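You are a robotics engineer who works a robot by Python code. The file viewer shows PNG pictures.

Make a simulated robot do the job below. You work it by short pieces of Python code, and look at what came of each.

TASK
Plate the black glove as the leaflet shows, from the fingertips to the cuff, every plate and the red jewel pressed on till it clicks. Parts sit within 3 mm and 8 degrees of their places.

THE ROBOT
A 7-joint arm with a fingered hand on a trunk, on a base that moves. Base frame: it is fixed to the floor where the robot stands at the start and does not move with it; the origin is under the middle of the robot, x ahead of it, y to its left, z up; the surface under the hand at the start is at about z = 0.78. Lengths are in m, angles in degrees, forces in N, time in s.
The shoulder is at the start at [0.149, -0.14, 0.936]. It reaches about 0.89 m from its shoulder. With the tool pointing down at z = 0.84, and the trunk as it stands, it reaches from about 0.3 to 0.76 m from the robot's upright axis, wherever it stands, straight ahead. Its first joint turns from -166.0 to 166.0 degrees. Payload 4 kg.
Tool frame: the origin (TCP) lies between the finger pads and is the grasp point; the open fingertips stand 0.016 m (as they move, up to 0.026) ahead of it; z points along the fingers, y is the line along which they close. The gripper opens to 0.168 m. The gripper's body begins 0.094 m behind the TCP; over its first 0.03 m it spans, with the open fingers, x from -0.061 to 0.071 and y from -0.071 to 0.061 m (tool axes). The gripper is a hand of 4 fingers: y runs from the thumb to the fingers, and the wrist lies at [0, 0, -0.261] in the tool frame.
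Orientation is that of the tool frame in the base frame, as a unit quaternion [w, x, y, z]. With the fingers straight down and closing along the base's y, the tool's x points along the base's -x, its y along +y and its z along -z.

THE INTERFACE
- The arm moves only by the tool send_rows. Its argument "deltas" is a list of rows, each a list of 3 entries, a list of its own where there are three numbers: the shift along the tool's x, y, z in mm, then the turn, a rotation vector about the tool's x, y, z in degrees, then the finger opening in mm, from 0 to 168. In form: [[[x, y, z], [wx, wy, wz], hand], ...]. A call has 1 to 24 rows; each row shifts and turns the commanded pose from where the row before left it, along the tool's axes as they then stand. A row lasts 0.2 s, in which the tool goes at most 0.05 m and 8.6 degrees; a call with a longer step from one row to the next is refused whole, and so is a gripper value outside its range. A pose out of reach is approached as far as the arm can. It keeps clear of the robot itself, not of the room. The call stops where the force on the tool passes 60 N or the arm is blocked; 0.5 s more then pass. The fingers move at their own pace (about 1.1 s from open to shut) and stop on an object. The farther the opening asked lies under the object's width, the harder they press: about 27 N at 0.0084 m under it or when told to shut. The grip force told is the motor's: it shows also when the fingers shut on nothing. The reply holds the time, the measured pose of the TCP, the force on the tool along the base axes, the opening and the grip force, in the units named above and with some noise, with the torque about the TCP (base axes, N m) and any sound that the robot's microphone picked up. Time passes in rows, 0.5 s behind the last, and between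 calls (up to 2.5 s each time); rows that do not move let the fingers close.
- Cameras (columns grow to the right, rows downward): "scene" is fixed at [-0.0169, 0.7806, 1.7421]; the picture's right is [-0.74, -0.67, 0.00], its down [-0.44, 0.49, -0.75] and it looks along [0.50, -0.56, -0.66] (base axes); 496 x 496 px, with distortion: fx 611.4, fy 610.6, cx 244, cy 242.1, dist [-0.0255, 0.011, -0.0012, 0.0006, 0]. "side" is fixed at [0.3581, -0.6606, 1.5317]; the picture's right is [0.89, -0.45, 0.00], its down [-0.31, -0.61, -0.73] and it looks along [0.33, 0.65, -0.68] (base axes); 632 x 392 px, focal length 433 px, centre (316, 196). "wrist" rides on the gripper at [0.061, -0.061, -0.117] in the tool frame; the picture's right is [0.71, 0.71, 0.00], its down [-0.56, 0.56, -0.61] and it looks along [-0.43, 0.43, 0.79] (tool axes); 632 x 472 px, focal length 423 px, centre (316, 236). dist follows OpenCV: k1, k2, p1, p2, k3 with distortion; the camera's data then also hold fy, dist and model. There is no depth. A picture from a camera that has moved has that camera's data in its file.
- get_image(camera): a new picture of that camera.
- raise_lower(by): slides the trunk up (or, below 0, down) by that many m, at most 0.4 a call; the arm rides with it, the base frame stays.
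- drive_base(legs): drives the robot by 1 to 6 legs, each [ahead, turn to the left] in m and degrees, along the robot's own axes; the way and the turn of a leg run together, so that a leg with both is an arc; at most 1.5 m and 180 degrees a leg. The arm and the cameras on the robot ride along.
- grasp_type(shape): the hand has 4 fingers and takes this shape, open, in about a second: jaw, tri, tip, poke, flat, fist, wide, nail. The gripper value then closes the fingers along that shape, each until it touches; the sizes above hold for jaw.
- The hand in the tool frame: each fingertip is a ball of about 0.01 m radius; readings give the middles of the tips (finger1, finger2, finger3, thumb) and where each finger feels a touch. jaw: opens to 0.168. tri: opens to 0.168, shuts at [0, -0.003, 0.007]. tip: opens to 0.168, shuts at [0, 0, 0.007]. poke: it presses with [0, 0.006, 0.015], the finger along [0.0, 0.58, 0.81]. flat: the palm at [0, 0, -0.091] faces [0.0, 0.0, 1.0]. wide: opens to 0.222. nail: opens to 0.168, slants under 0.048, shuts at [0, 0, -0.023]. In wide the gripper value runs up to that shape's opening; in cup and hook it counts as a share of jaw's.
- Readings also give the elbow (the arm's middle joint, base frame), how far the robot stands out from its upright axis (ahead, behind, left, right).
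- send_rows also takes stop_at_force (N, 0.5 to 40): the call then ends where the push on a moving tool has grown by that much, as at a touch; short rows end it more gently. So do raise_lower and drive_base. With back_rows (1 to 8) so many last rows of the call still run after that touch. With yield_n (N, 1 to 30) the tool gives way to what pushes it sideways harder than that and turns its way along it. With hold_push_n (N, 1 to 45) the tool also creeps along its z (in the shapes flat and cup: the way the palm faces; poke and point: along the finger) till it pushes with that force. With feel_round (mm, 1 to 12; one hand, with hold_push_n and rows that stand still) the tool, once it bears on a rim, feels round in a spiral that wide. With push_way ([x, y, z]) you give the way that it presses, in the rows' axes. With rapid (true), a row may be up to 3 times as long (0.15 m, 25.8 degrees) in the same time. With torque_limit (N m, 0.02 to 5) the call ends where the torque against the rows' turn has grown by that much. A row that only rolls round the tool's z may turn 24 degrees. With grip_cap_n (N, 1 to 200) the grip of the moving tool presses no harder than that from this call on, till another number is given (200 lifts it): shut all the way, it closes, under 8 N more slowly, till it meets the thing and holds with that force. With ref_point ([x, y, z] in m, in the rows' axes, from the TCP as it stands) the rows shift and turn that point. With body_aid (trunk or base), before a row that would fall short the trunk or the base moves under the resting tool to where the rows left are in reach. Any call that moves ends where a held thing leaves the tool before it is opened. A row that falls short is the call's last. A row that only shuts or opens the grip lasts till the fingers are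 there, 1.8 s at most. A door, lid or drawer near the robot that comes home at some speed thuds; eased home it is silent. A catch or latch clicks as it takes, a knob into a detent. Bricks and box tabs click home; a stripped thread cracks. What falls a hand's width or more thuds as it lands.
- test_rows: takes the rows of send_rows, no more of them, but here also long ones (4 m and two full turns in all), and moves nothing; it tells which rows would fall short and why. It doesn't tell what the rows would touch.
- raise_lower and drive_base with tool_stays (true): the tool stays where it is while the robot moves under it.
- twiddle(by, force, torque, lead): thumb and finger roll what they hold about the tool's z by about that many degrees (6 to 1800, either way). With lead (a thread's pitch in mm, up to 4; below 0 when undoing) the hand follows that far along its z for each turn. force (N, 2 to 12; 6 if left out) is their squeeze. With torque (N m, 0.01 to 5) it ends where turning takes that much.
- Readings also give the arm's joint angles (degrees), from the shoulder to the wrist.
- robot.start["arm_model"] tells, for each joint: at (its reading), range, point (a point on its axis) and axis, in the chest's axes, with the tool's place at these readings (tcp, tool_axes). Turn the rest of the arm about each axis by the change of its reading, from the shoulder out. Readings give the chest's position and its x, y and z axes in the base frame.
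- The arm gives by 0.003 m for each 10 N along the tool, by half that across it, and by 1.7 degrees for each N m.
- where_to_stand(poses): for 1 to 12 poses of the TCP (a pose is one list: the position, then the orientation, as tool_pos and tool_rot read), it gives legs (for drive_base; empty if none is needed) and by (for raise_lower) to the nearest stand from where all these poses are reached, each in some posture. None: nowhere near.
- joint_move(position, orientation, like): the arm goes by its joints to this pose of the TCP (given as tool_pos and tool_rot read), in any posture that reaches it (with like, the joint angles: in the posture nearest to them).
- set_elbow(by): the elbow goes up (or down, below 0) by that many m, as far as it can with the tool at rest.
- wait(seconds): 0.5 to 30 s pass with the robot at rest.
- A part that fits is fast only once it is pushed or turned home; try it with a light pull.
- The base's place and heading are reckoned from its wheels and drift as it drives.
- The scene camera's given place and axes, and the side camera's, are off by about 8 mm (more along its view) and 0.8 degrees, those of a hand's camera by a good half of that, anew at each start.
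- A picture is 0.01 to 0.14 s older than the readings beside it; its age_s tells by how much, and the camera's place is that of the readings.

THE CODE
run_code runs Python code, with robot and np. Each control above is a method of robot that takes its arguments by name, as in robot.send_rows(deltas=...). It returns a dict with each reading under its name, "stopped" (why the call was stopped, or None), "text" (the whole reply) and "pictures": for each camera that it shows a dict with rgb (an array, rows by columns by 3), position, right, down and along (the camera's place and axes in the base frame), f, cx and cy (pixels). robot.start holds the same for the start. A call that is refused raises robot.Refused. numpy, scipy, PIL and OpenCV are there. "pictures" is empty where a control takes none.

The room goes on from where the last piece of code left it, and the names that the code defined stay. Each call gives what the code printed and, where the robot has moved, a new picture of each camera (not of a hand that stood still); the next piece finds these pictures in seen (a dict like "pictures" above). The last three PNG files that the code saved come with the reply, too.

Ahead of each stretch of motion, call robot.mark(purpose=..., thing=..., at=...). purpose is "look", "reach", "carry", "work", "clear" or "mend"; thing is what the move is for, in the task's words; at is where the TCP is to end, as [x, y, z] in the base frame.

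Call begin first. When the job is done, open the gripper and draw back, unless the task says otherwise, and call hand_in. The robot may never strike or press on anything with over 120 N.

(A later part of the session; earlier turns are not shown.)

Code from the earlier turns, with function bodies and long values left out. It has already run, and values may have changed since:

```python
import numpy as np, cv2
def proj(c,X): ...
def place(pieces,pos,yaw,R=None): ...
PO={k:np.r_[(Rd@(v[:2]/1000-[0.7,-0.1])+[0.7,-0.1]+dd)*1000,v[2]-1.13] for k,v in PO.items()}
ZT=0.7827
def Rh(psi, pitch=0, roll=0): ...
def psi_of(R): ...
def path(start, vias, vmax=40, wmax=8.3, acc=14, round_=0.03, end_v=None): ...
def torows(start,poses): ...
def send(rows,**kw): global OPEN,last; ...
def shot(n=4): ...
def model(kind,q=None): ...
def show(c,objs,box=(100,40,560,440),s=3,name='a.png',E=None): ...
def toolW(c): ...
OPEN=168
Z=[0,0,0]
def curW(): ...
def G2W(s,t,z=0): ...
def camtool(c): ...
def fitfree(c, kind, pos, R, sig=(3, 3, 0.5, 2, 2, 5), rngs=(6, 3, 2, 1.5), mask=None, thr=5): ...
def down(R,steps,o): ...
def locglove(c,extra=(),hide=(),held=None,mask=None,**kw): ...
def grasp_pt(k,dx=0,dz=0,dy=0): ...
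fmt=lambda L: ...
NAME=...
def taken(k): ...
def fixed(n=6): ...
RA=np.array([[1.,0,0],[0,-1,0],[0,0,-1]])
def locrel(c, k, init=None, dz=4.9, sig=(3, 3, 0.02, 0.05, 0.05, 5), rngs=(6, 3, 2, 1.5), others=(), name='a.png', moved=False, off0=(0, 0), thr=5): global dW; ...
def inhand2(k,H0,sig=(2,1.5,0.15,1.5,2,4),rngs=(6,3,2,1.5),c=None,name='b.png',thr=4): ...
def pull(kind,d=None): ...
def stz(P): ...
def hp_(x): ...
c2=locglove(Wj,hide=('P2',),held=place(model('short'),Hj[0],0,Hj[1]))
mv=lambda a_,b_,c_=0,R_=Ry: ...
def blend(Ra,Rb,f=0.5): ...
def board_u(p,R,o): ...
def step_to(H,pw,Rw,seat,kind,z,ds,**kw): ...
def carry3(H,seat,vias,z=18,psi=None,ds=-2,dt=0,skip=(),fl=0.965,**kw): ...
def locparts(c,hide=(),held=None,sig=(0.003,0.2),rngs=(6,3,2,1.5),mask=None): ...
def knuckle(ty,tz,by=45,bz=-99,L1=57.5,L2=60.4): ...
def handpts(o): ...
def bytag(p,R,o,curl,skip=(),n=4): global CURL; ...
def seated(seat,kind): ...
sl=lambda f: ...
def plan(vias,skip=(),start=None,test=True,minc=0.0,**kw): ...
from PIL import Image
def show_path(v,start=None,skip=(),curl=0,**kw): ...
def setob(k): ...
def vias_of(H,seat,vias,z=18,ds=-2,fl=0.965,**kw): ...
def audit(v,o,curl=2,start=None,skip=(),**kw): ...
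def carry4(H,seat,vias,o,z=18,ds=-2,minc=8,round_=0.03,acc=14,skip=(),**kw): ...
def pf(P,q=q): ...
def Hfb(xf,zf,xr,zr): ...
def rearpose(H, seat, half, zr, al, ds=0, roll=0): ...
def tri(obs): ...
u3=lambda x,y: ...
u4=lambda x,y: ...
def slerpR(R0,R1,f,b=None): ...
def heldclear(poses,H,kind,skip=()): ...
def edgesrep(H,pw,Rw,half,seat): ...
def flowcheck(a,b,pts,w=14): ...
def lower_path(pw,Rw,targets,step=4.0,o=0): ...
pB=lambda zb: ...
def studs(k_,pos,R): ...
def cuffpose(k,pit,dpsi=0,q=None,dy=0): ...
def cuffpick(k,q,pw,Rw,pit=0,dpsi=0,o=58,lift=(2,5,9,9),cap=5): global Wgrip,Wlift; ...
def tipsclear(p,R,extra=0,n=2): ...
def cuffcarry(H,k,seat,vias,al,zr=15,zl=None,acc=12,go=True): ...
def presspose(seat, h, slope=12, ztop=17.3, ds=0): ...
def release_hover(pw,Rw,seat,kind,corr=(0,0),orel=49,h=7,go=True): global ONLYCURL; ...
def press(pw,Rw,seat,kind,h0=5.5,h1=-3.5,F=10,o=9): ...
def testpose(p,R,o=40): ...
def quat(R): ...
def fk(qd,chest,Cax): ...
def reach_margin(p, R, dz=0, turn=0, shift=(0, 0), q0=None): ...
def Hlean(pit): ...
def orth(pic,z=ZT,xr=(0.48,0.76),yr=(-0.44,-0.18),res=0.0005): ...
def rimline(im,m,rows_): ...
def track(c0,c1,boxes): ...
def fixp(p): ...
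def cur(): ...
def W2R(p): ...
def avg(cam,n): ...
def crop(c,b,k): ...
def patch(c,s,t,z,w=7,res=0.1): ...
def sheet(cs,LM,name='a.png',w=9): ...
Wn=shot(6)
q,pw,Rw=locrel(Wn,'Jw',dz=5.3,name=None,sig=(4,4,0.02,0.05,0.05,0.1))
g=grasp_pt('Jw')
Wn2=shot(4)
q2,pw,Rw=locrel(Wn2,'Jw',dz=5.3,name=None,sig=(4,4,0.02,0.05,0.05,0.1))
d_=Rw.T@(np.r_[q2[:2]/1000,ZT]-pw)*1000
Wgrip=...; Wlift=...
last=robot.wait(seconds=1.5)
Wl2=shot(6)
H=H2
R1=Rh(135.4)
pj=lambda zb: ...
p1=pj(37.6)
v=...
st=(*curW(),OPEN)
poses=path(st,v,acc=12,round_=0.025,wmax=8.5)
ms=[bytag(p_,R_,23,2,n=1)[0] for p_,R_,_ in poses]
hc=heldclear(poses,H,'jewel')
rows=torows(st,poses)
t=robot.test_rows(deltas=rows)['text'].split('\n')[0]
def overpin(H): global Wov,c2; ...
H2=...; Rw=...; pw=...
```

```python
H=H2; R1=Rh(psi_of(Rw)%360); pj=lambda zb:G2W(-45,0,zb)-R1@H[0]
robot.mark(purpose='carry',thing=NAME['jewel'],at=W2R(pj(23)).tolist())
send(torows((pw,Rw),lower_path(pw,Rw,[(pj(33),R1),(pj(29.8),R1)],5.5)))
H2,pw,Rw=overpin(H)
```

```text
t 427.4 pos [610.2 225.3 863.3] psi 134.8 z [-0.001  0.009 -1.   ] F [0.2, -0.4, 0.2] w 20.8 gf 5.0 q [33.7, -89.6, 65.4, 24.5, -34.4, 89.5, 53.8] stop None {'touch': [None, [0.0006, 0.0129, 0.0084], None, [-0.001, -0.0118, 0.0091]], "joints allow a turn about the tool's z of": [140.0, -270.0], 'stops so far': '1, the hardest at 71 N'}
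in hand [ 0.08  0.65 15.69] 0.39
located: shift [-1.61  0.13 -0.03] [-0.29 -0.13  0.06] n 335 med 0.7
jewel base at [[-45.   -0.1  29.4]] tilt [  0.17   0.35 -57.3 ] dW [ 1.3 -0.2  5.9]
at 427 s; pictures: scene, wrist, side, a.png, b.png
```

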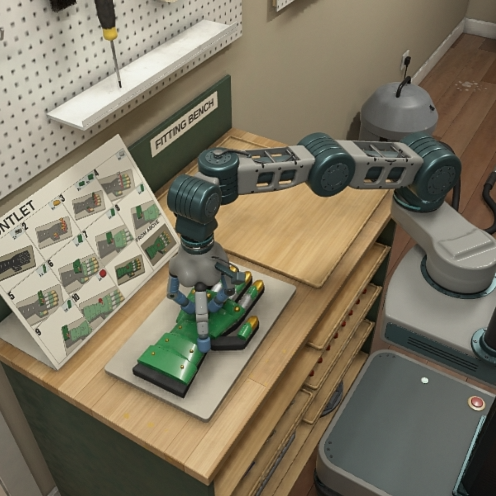

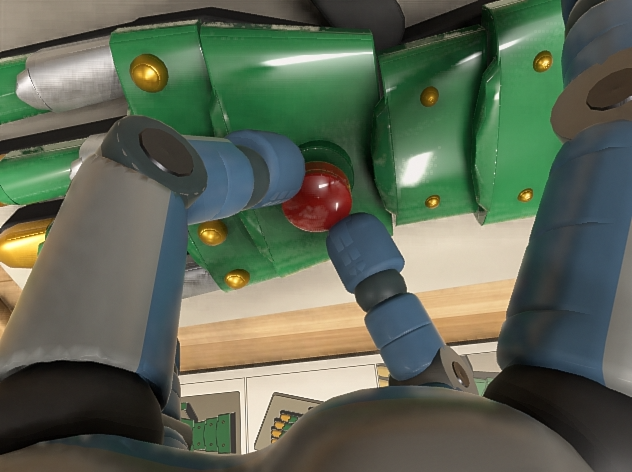

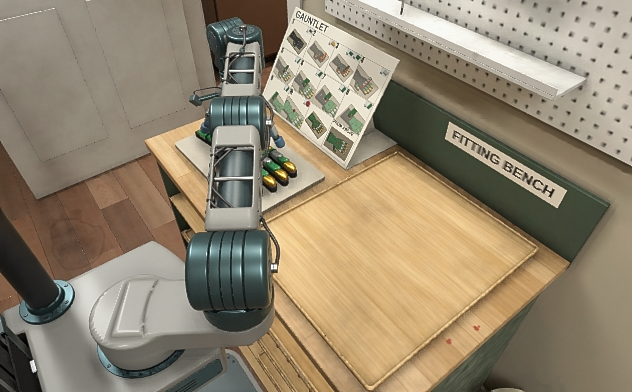

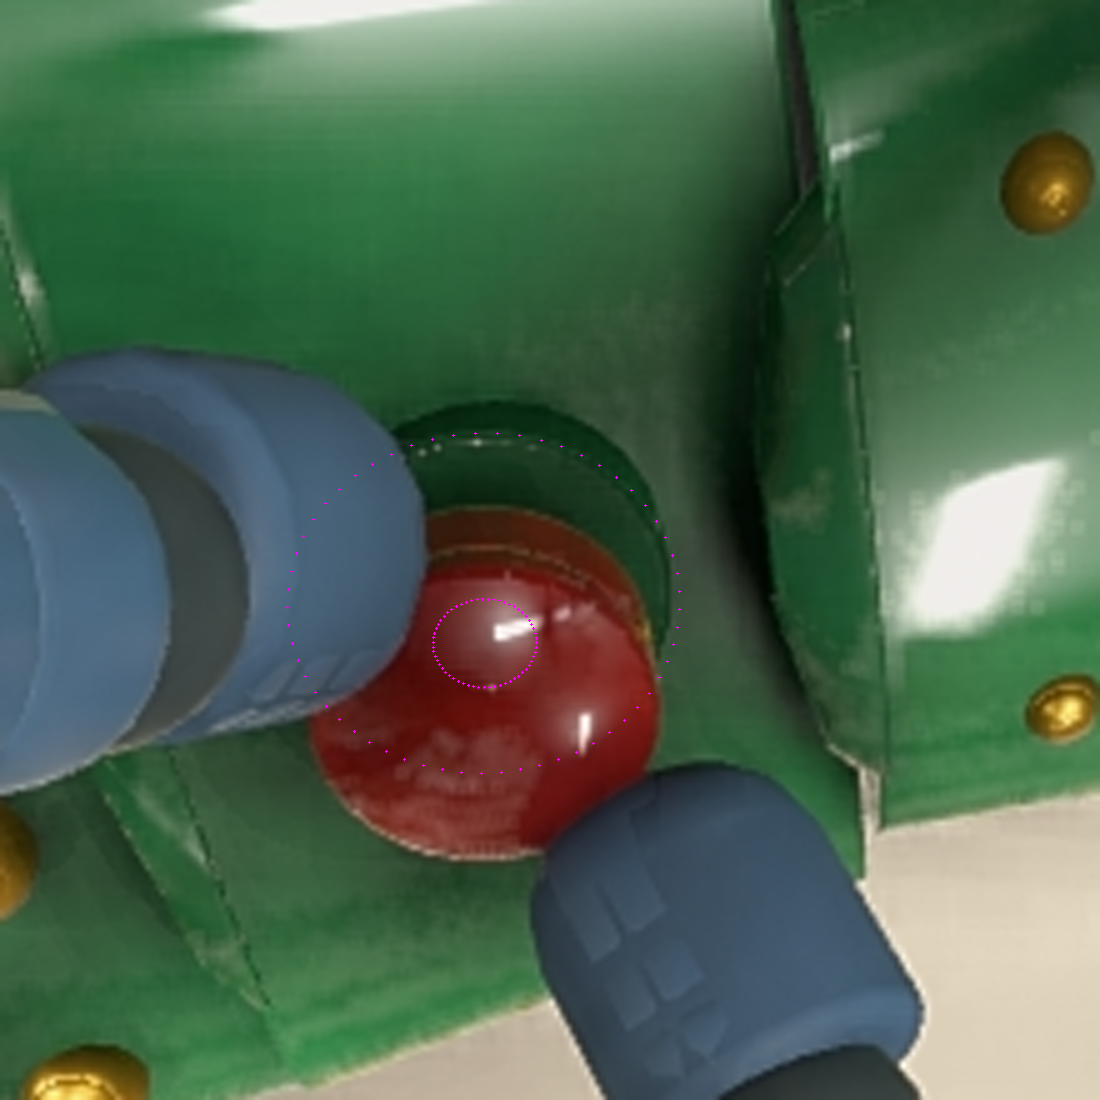

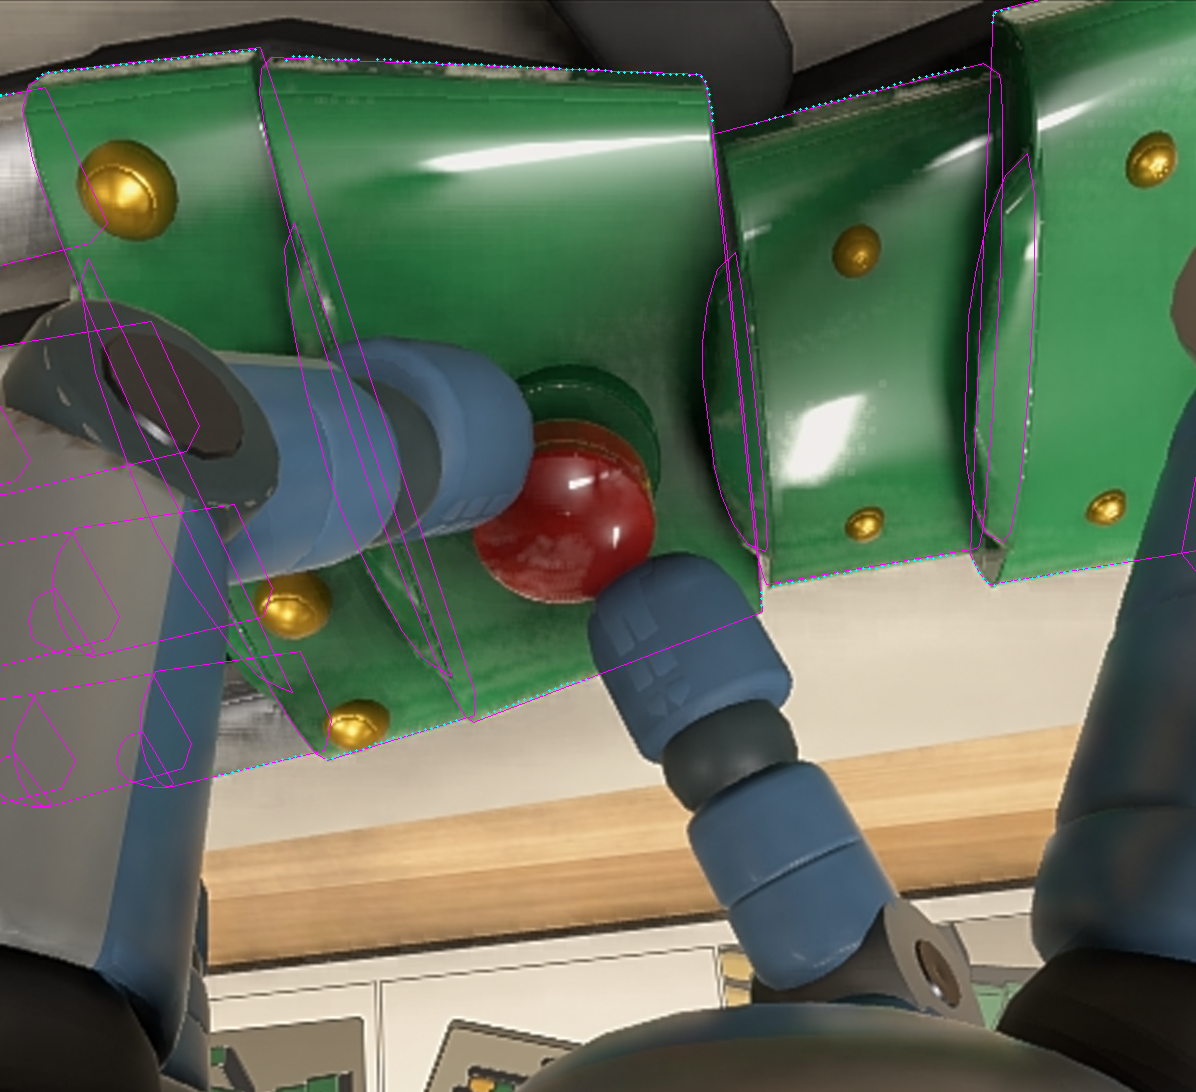

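```python
import inspect
print(last['text'][:1500])
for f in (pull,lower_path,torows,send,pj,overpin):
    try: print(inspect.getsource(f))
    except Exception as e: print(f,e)
print(pw,Rw,R1,pj(20.5),pj(29.4))
fixed(3)
```

```text
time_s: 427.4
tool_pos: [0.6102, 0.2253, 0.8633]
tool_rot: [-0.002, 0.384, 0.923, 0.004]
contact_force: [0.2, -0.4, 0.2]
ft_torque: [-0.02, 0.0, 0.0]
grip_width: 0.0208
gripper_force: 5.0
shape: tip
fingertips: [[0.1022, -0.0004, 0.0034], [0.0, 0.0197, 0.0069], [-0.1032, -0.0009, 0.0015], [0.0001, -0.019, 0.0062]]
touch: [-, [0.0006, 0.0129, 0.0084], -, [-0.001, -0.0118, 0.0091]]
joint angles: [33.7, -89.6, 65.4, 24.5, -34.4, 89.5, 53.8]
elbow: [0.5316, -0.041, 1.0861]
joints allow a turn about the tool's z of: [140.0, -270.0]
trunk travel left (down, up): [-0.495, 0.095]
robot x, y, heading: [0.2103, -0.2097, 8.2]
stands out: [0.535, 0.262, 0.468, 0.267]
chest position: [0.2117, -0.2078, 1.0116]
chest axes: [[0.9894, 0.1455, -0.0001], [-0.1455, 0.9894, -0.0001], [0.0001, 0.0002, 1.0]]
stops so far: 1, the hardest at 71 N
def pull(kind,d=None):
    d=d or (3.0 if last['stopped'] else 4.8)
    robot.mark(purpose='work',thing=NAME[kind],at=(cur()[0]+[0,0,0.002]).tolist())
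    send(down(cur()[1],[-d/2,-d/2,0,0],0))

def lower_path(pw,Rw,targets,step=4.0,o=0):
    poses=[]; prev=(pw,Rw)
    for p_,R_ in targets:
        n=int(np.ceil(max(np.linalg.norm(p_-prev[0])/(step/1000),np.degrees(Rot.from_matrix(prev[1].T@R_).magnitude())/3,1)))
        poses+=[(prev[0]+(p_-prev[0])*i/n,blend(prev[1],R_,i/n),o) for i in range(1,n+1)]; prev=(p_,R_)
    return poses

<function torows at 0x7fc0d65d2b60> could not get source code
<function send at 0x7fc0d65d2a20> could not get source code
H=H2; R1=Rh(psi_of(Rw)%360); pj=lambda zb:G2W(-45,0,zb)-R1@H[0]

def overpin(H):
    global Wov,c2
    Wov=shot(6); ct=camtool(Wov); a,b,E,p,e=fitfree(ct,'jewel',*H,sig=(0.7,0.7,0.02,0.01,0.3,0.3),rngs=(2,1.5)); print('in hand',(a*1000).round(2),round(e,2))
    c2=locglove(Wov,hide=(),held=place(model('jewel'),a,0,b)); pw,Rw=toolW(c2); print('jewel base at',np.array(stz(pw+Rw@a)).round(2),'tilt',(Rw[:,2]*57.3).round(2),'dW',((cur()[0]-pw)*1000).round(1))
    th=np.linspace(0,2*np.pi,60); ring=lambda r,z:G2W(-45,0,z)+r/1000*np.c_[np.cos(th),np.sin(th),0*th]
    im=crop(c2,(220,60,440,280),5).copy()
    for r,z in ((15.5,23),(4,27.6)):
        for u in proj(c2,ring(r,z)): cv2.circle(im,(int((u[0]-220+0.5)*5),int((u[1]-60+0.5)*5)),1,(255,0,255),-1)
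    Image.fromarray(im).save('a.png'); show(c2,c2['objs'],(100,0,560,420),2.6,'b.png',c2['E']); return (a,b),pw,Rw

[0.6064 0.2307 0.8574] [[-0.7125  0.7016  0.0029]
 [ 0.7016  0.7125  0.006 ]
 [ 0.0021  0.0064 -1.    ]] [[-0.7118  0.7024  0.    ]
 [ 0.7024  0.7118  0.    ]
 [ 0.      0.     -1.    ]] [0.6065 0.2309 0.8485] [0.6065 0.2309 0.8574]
at 427 s; pictures: none, as the robot has not moved
```

```python
H,pw,Rw=overpin(H)
s=robot.get_image(camera='side'); 
pic=s['pictures']['side']['rgb']; Image.fromarray(pic).resize((1264,784),Image.LANCZOS).save('c.png')
```

```text
in hand [ 0.08  0.66 15.69] 0.38
located: shift [-1.61  0.13 -0.01] [-0.29 -0.13  0.06] n 338 med 0.71
jewel base at [[-45.   -0.   29.4]] tilt [  0.17   0.34 -57.3 ] dW [ 1.3 -0.3  5.9]
at 427 s; pictures: a.png, b.png, c.png
```

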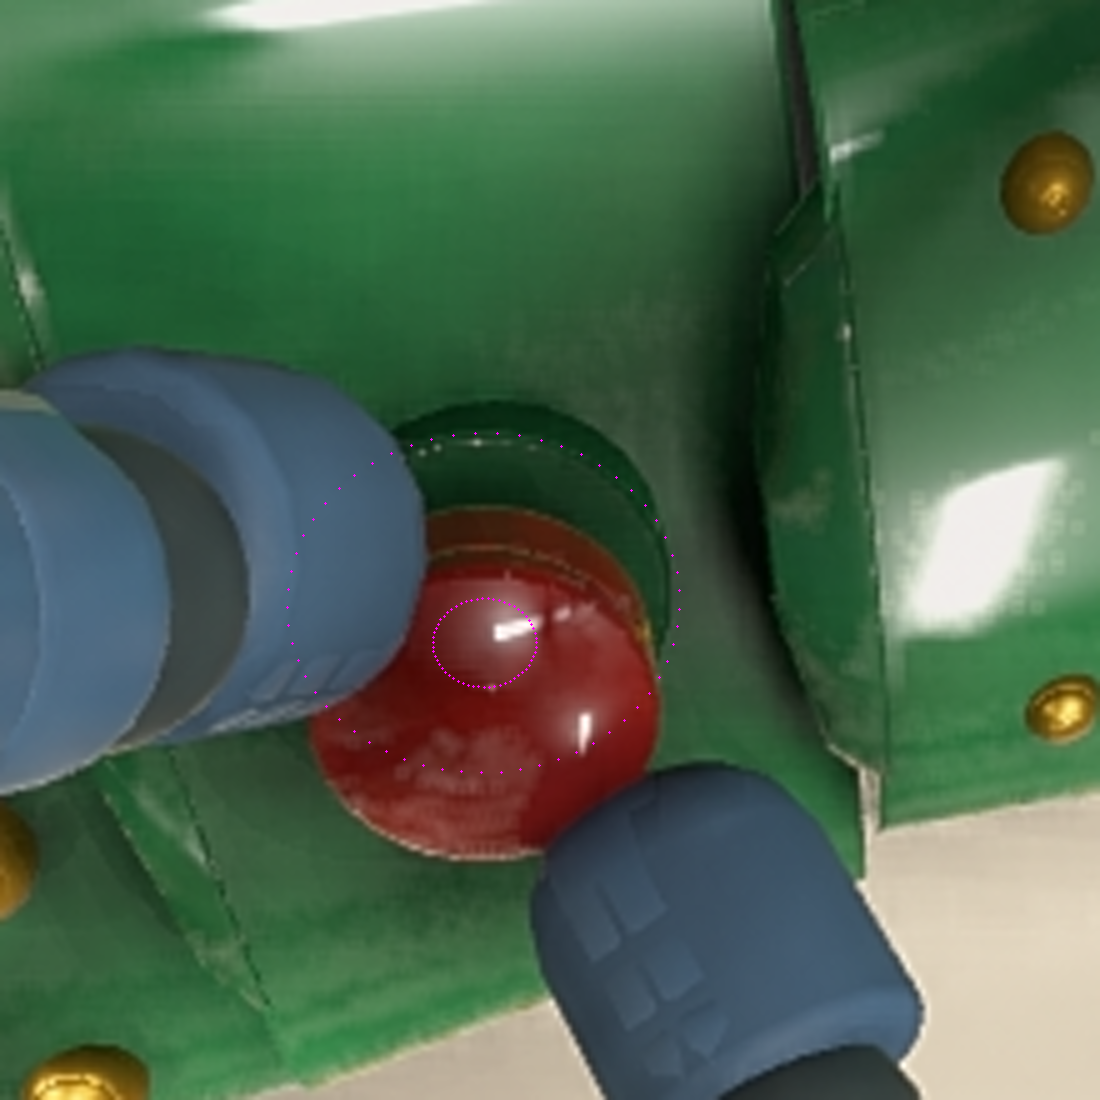

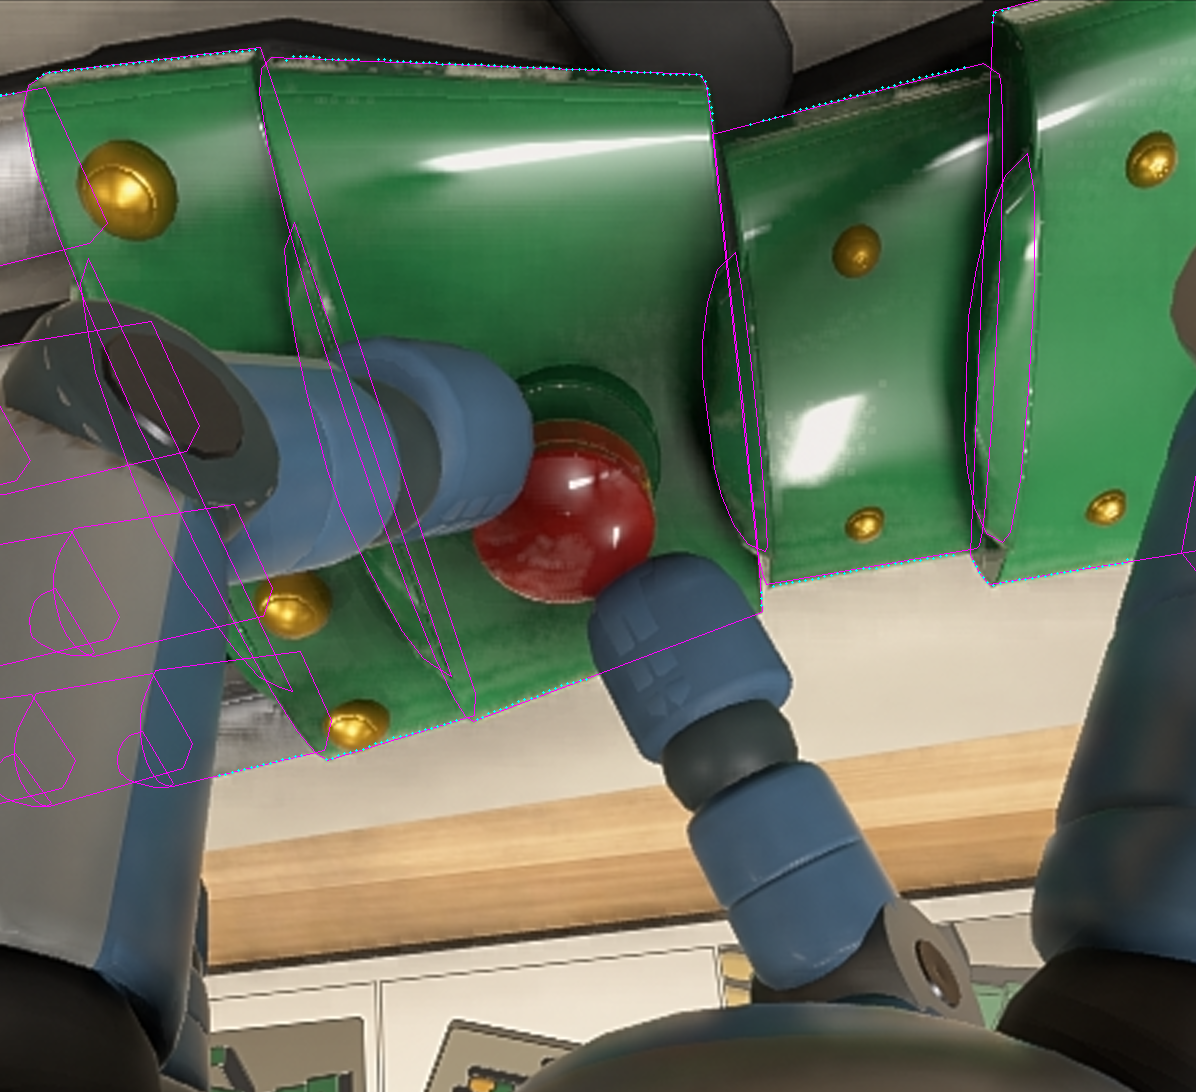

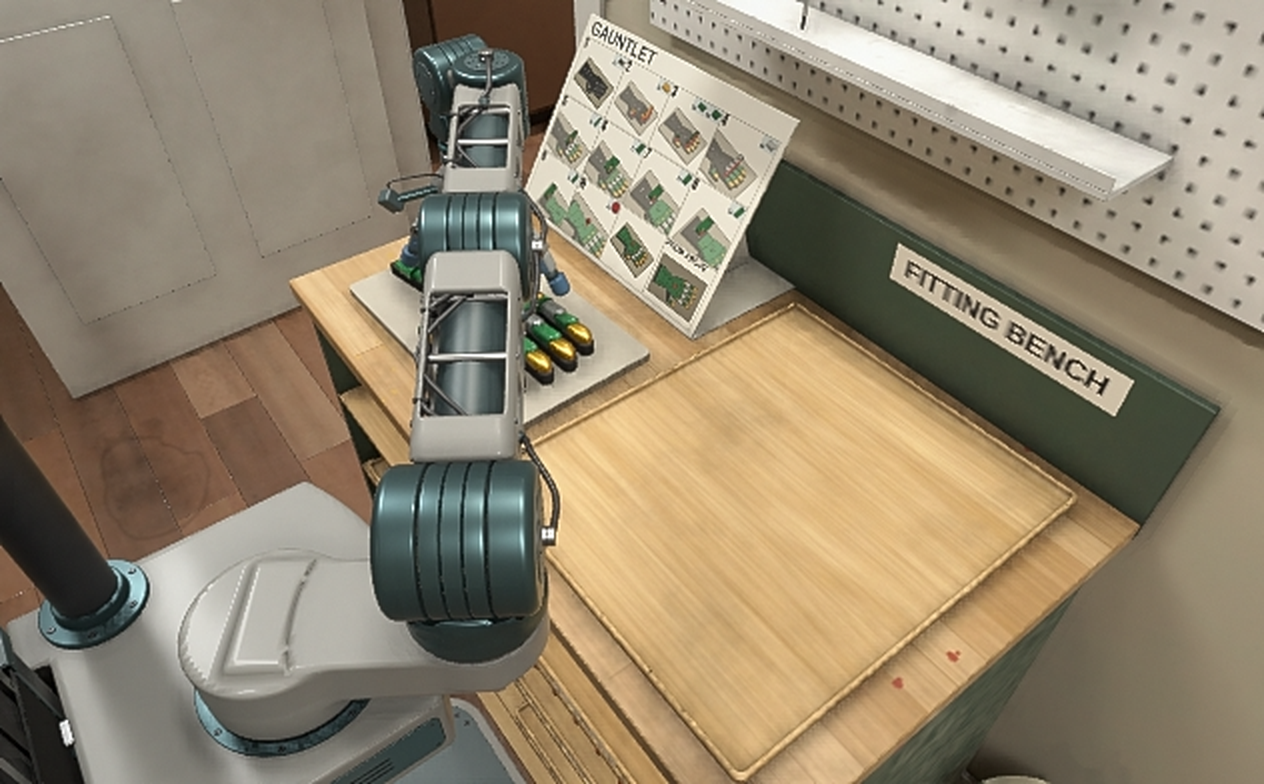

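```python
pj=lambda zb:G2W(-45,0,zb)-R1@H[0]
robot.mark(purpose='work',thing=NAME['jewel'],at=(np.array(last['tool_pos'])+[0,0,-0.007]).tolist())
send(torows((pw,Rw),lower_path(pw,Rw,[(pj(20.5),R1)],1.3)),stop_at_force=8)
print(last['text'][:900]); print(last.get('heard'))
H3,pw,Rw=overpin(H)
```

```text
t 429.1 pos [610.7 225.5 855.6] psi 135.0 z [-0.007  0.005 -1.   ] F [-0.1, 1.0, 3.0] w 20.9 gf 5.0 q [33.5, -89.3, 66.3, 24.4, -34.3, 89.1, 53.5] stop None {'touch': [None, [0.0007, 0.0127, 0.0084], None, [-0.0009, -0.0115, 0.0093]], "joints allow a turn about the tool's z of": [140.0, -270.0], 'heard': 'snap', 'stops so far': '1, the hardest at 71 N'}
time_s: 429.1
tool_pos: [0.6107, 0.2255, 0.8556]
tool_rot: [-0.004, 0.383, 0.924, 0.001]
contact_force: [-0.1, 1.0, 3.0]
ft_torque: [0.01, -0.01, -0.03]
grip_width: 0.0209
gripper_force: 5.0
shape: tip
fingertips: [[0.1022, -0.0004, 0.0034], [0.0, 0.0197, 0.0069], [-0.1032, -0.0009, 0.0015], [-0.0002, -0.0198, 0.0064]]
touch: [-, [0.0007, 0.0127, 0.0084], -, [-0.0009, -0.0115, 0.0093]]
joint angles: [33.5, -89.3, 66.3, 24.4, -34.3, 89.1, 53.5]
elbow: [0.5307, -0.0415, 1.0832]
joints allow a turn about the tool's z of: [140.0, -270.0]
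trunk travel left (down, up): [-0.495, 0.095]
robot x, y, heading: [0.2103, -0.2097, 8.2]
stands out: [0.535, 0.262, 0.469, 0.267]
chest position: [0.2114, -0.2079, 1.0116]
chest axes: [[0.9893, 0.1456, 0.0002], [-0.1456, 0.9893, -0.0001], [-0.0002, 0.0, 1.0]]
heard: snap
stops so far: 1, the hardest at 71 N
snap
in hand [-0.04  0.94 15.69] 0.48
located: shift [-0.74 -0.72 -0.74] [-0.27 -0.09  0.14] n 340 med 0.72
jewel base at [[-45.2  -0.   22.4]] tilt [ -0.28  -0.   -57.3 ] dW [ 2.  -0.2  5.2]
at 429 s; pictures: scene, wrist, side, a.png, b.png
```

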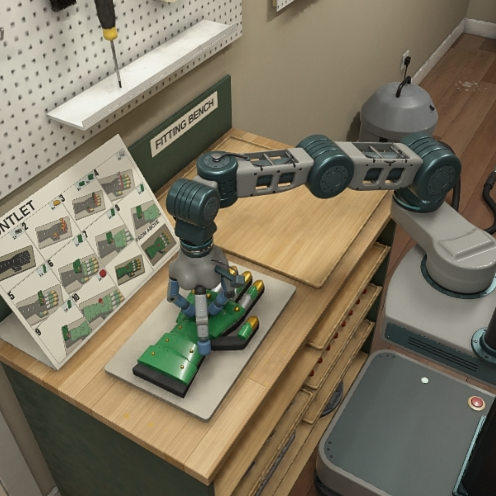

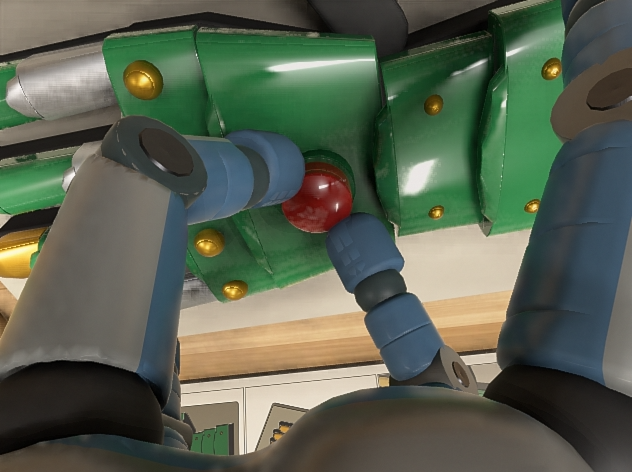

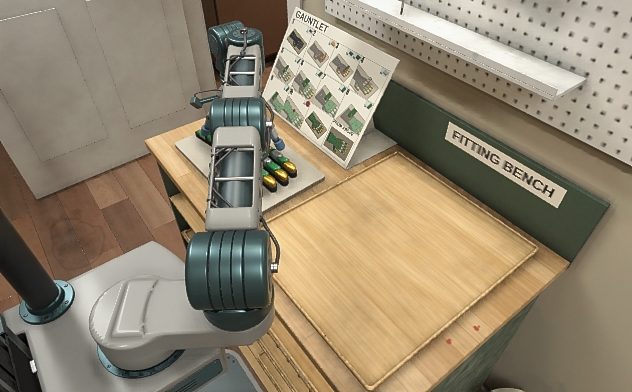

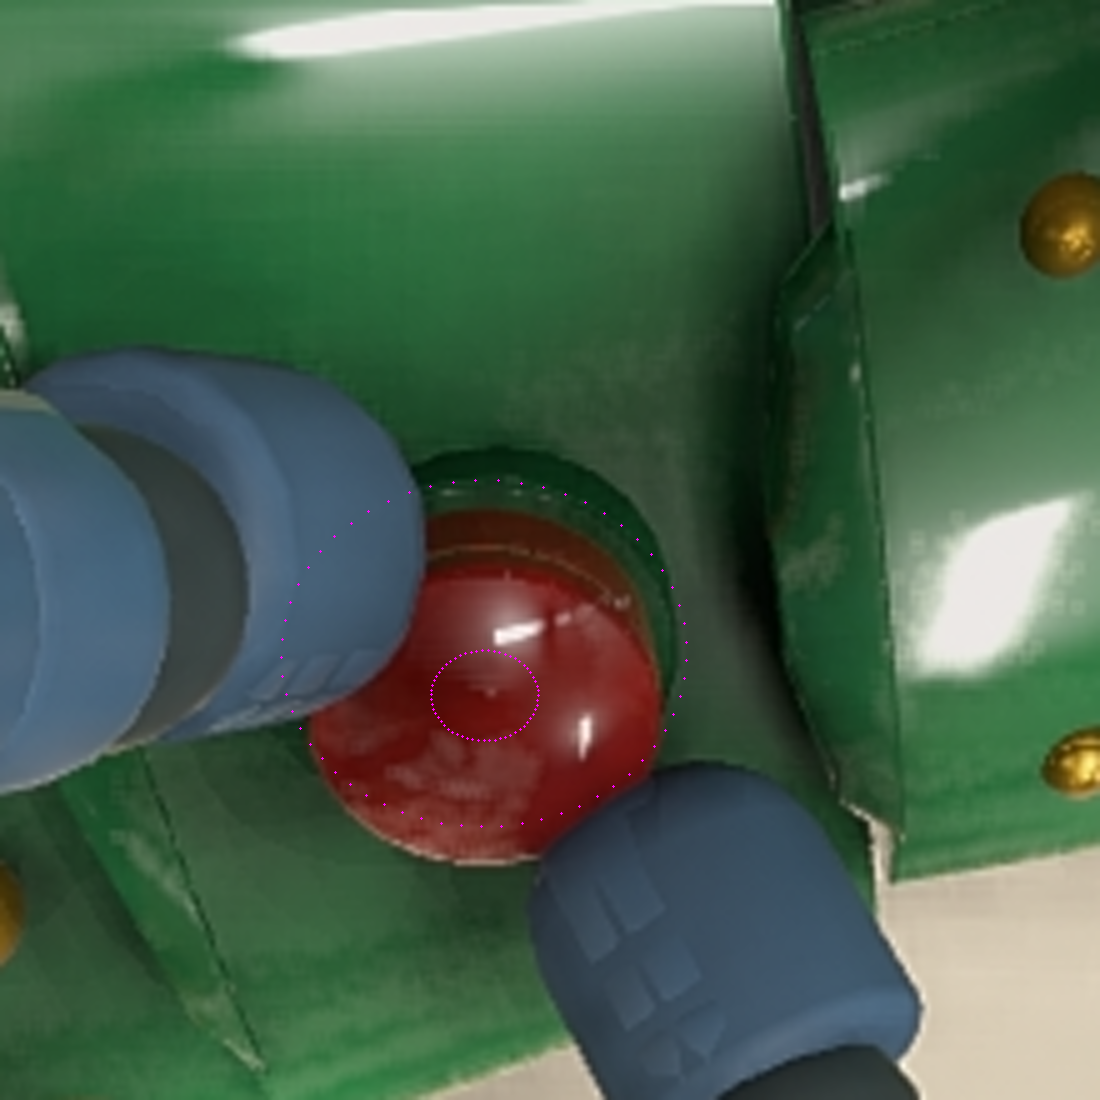

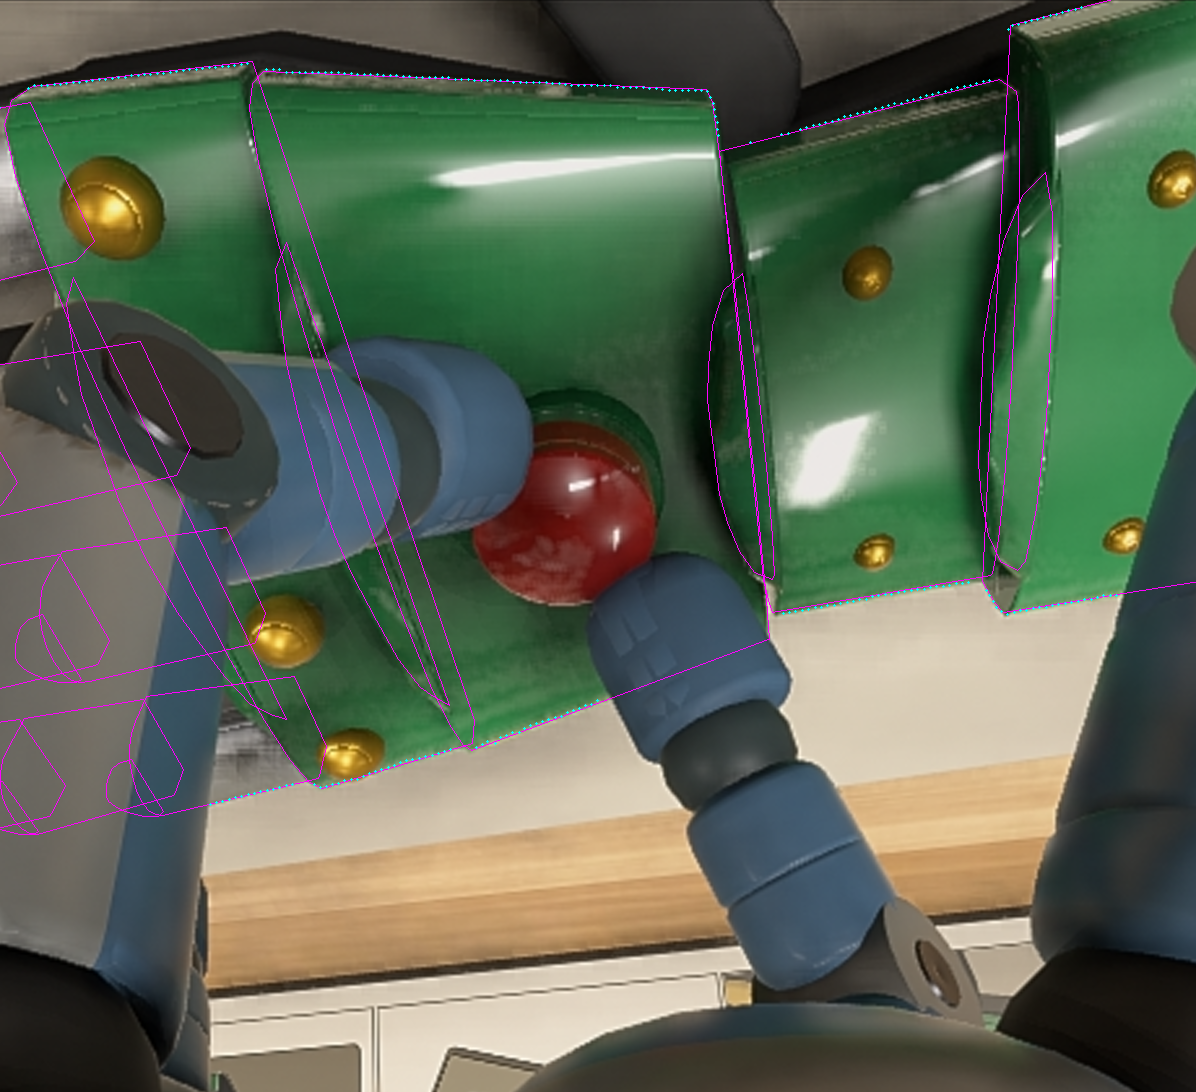

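```python
pull('jewel',3.4)
print(last['text'][:400])
H4,pw,Rw=overpin(H3)
```

```text
t 429.9 pos [611.2 225.2 856.7] psi 135.0 z [-0.007  0.003 -1.   ] F [-0.9, 0.7, -0.3] w 20.8 gf 5.3 q [33.3, -89.1, 65.9, 24.9, -34.2, 89.1, 53.5] stop None {'mean force': [-0.35, 0.95, -0.24], 'touch': [None, [0.0007, 0.0131, 0.0102], None, [-0.001, -0.0127, 0.0097]], "joints allow a turn about the tool's z of": [140.0, -270.0], 'stops so far': '1, the hardest at 71 N'}
time_s: 429.9
tool_pos: [0.6112, 0.2252, 0.8567]
tool_rot: [-0.004, 0.383, 0.924, 0.0]
contact_force: [-0.9, 0.7, -0.3]
mean force: [-0.35, 0.95, -0.24]
ft_torque: [0.04, -0.01, -0.01]
grip_width: 0.0208
gripper_force: 5.3
shape: tip
fingertips: [[0.1022, -0.0004, 0.0034], [0.0001, 0.0202, 0.006], [-0.1032, -0.0009, 0.0015], [0.0, -0.0189, 0.006]]
touch: [-, [0.0007, 0.0131, 0.0102], -, [-0.001, -
in hand [ 0.43  0.31 15.69] 0.23
located: shift [ 0.15 -0.31 -0.19] [-0.29 -0.1   0.16] n 339 med 0.64
jewel base at [[-45.2  -0.8  23.7]] tilt [ -0.39  -0.06 -57.3 ] dW [ 2.5 -0.5  5. ]
at 430 s; pictures: scene, wrist, side, a.png, b.png
```

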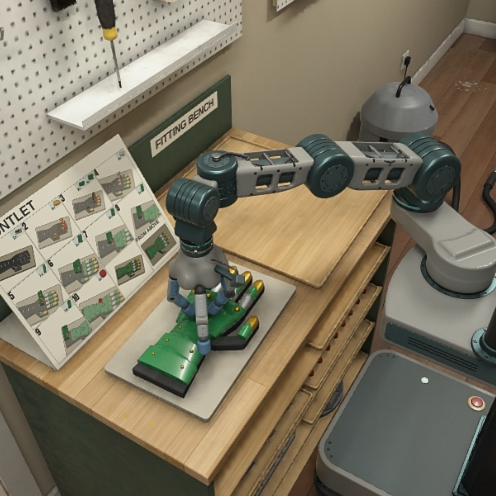

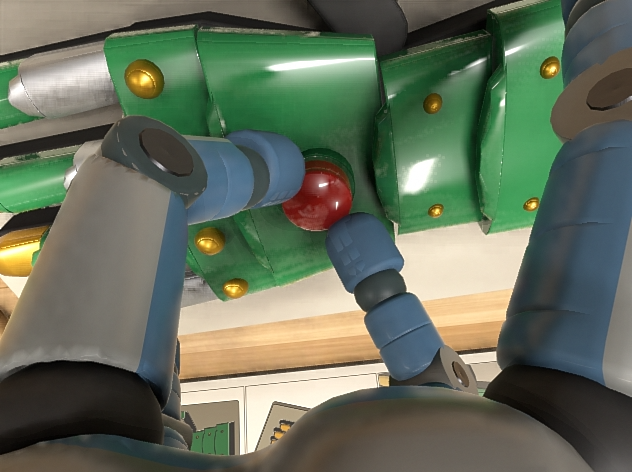

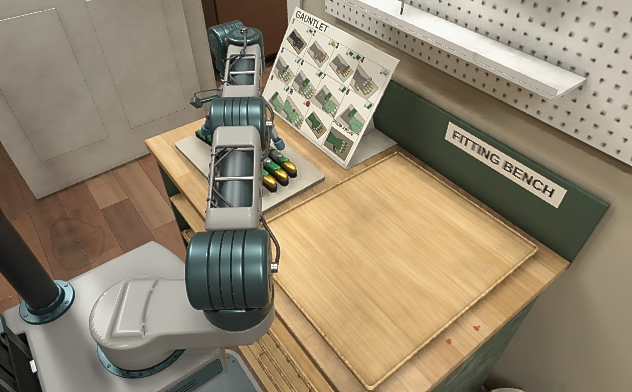

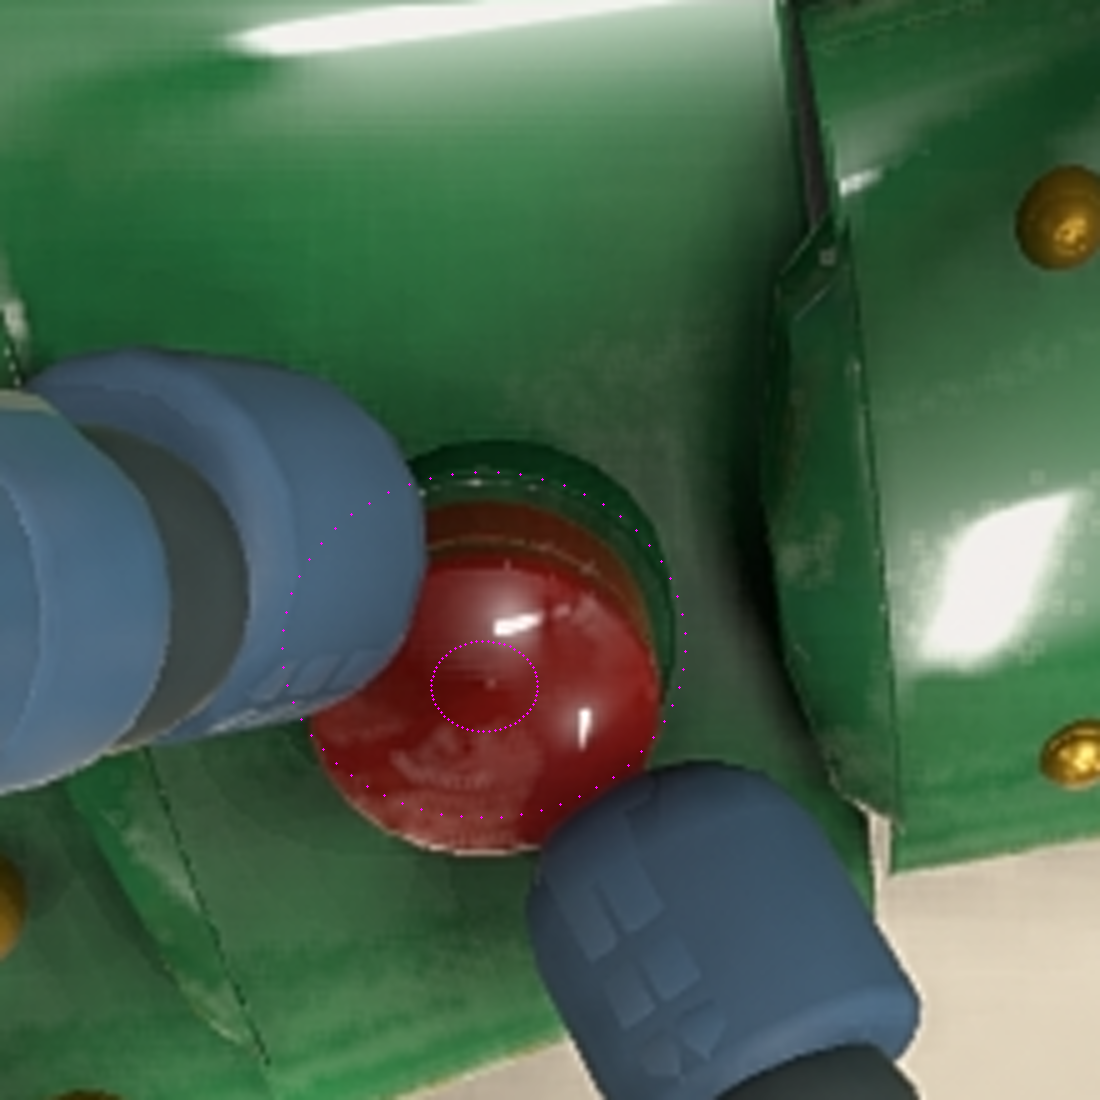

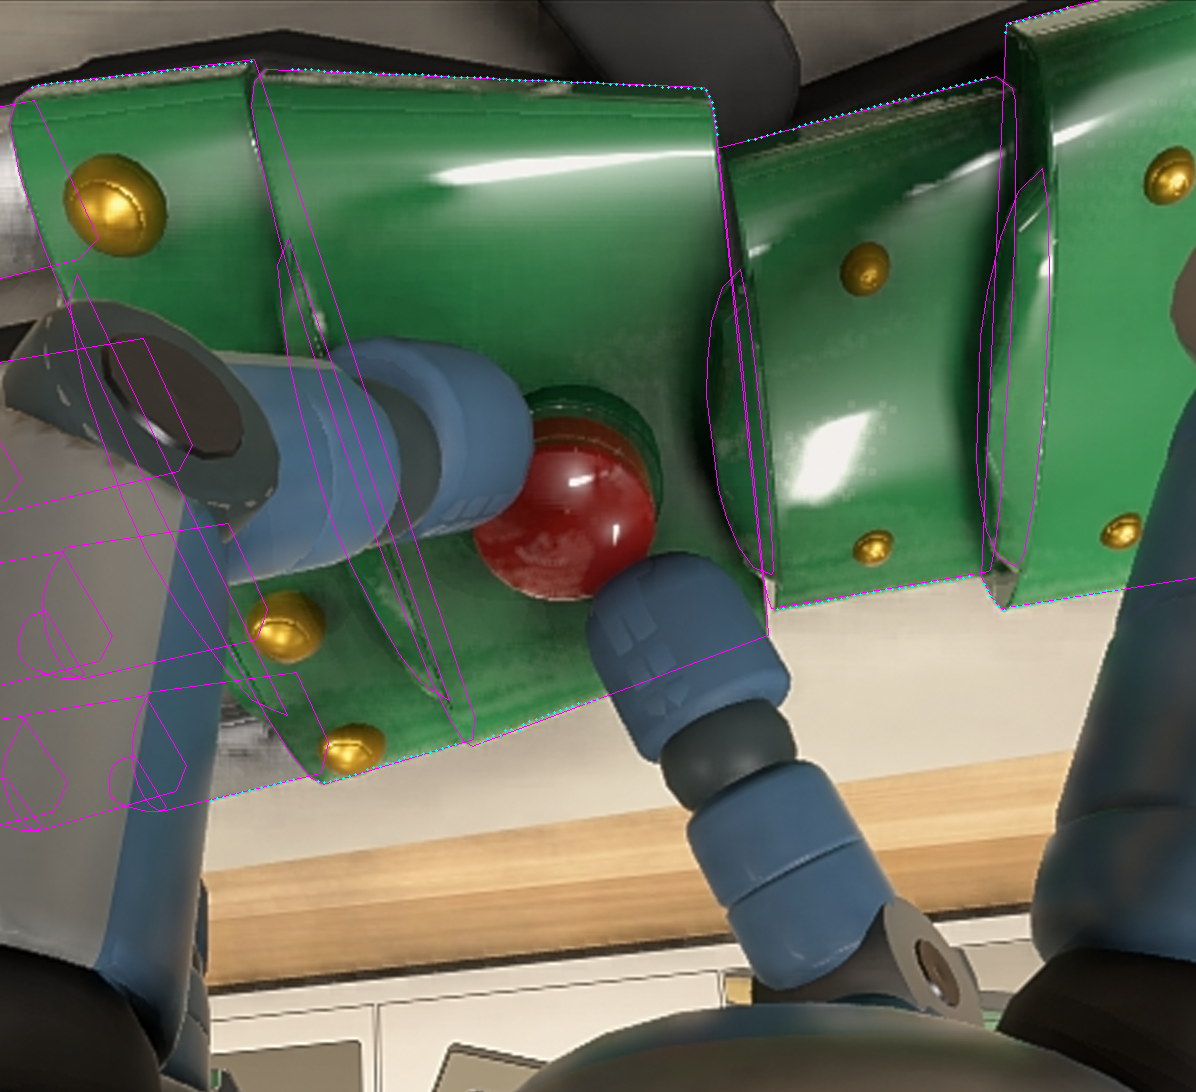

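```python
pull('jewel',2.4)
print(last['text'][:200])
H5,pw,Rw=overpin(H4)
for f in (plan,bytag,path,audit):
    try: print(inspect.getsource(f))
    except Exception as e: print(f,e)
```

```text
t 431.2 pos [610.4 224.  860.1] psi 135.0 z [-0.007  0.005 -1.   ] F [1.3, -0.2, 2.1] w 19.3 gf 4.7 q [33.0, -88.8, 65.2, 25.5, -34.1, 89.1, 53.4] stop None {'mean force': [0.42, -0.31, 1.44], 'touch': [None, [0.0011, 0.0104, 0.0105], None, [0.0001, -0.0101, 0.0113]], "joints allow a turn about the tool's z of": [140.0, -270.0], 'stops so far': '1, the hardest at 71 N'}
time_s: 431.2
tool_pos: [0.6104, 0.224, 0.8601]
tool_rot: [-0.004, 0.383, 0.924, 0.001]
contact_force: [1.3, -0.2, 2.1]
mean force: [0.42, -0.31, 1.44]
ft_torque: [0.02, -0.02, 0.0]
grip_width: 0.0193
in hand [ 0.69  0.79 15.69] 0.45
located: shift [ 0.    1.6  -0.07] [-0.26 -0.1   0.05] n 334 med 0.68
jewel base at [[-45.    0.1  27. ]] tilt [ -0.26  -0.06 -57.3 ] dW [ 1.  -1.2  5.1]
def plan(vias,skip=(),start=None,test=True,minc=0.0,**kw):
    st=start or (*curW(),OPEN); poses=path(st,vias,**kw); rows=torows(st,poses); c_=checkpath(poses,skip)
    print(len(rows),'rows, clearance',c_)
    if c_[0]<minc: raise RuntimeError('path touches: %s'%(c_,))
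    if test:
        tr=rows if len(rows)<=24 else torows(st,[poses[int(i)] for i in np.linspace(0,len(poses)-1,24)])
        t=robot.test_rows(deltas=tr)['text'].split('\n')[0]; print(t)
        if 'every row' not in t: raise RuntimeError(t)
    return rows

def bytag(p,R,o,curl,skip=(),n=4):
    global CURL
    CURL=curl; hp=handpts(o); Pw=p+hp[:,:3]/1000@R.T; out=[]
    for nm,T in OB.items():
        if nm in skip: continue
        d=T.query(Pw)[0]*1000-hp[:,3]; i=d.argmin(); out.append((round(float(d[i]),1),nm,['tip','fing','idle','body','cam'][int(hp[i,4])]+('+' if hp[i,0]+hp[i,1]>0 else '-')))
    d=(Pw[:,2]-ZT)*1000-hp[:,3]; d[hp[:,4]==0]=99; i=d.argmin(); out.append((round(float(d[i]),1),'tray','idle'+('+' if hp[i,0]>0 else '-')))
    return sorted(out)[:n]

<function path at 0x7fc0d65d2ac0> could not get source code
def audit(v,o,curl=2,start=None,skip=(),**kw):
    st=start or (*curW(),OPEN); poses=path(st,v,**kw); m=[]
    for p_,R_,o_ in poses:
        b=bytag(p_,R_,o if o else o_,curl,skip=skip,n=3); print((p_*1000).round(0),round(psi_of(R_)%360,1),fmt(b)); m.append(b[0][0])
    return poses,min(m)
at 431 s; pictures: scene, wrist, side, a.png, b.png
```

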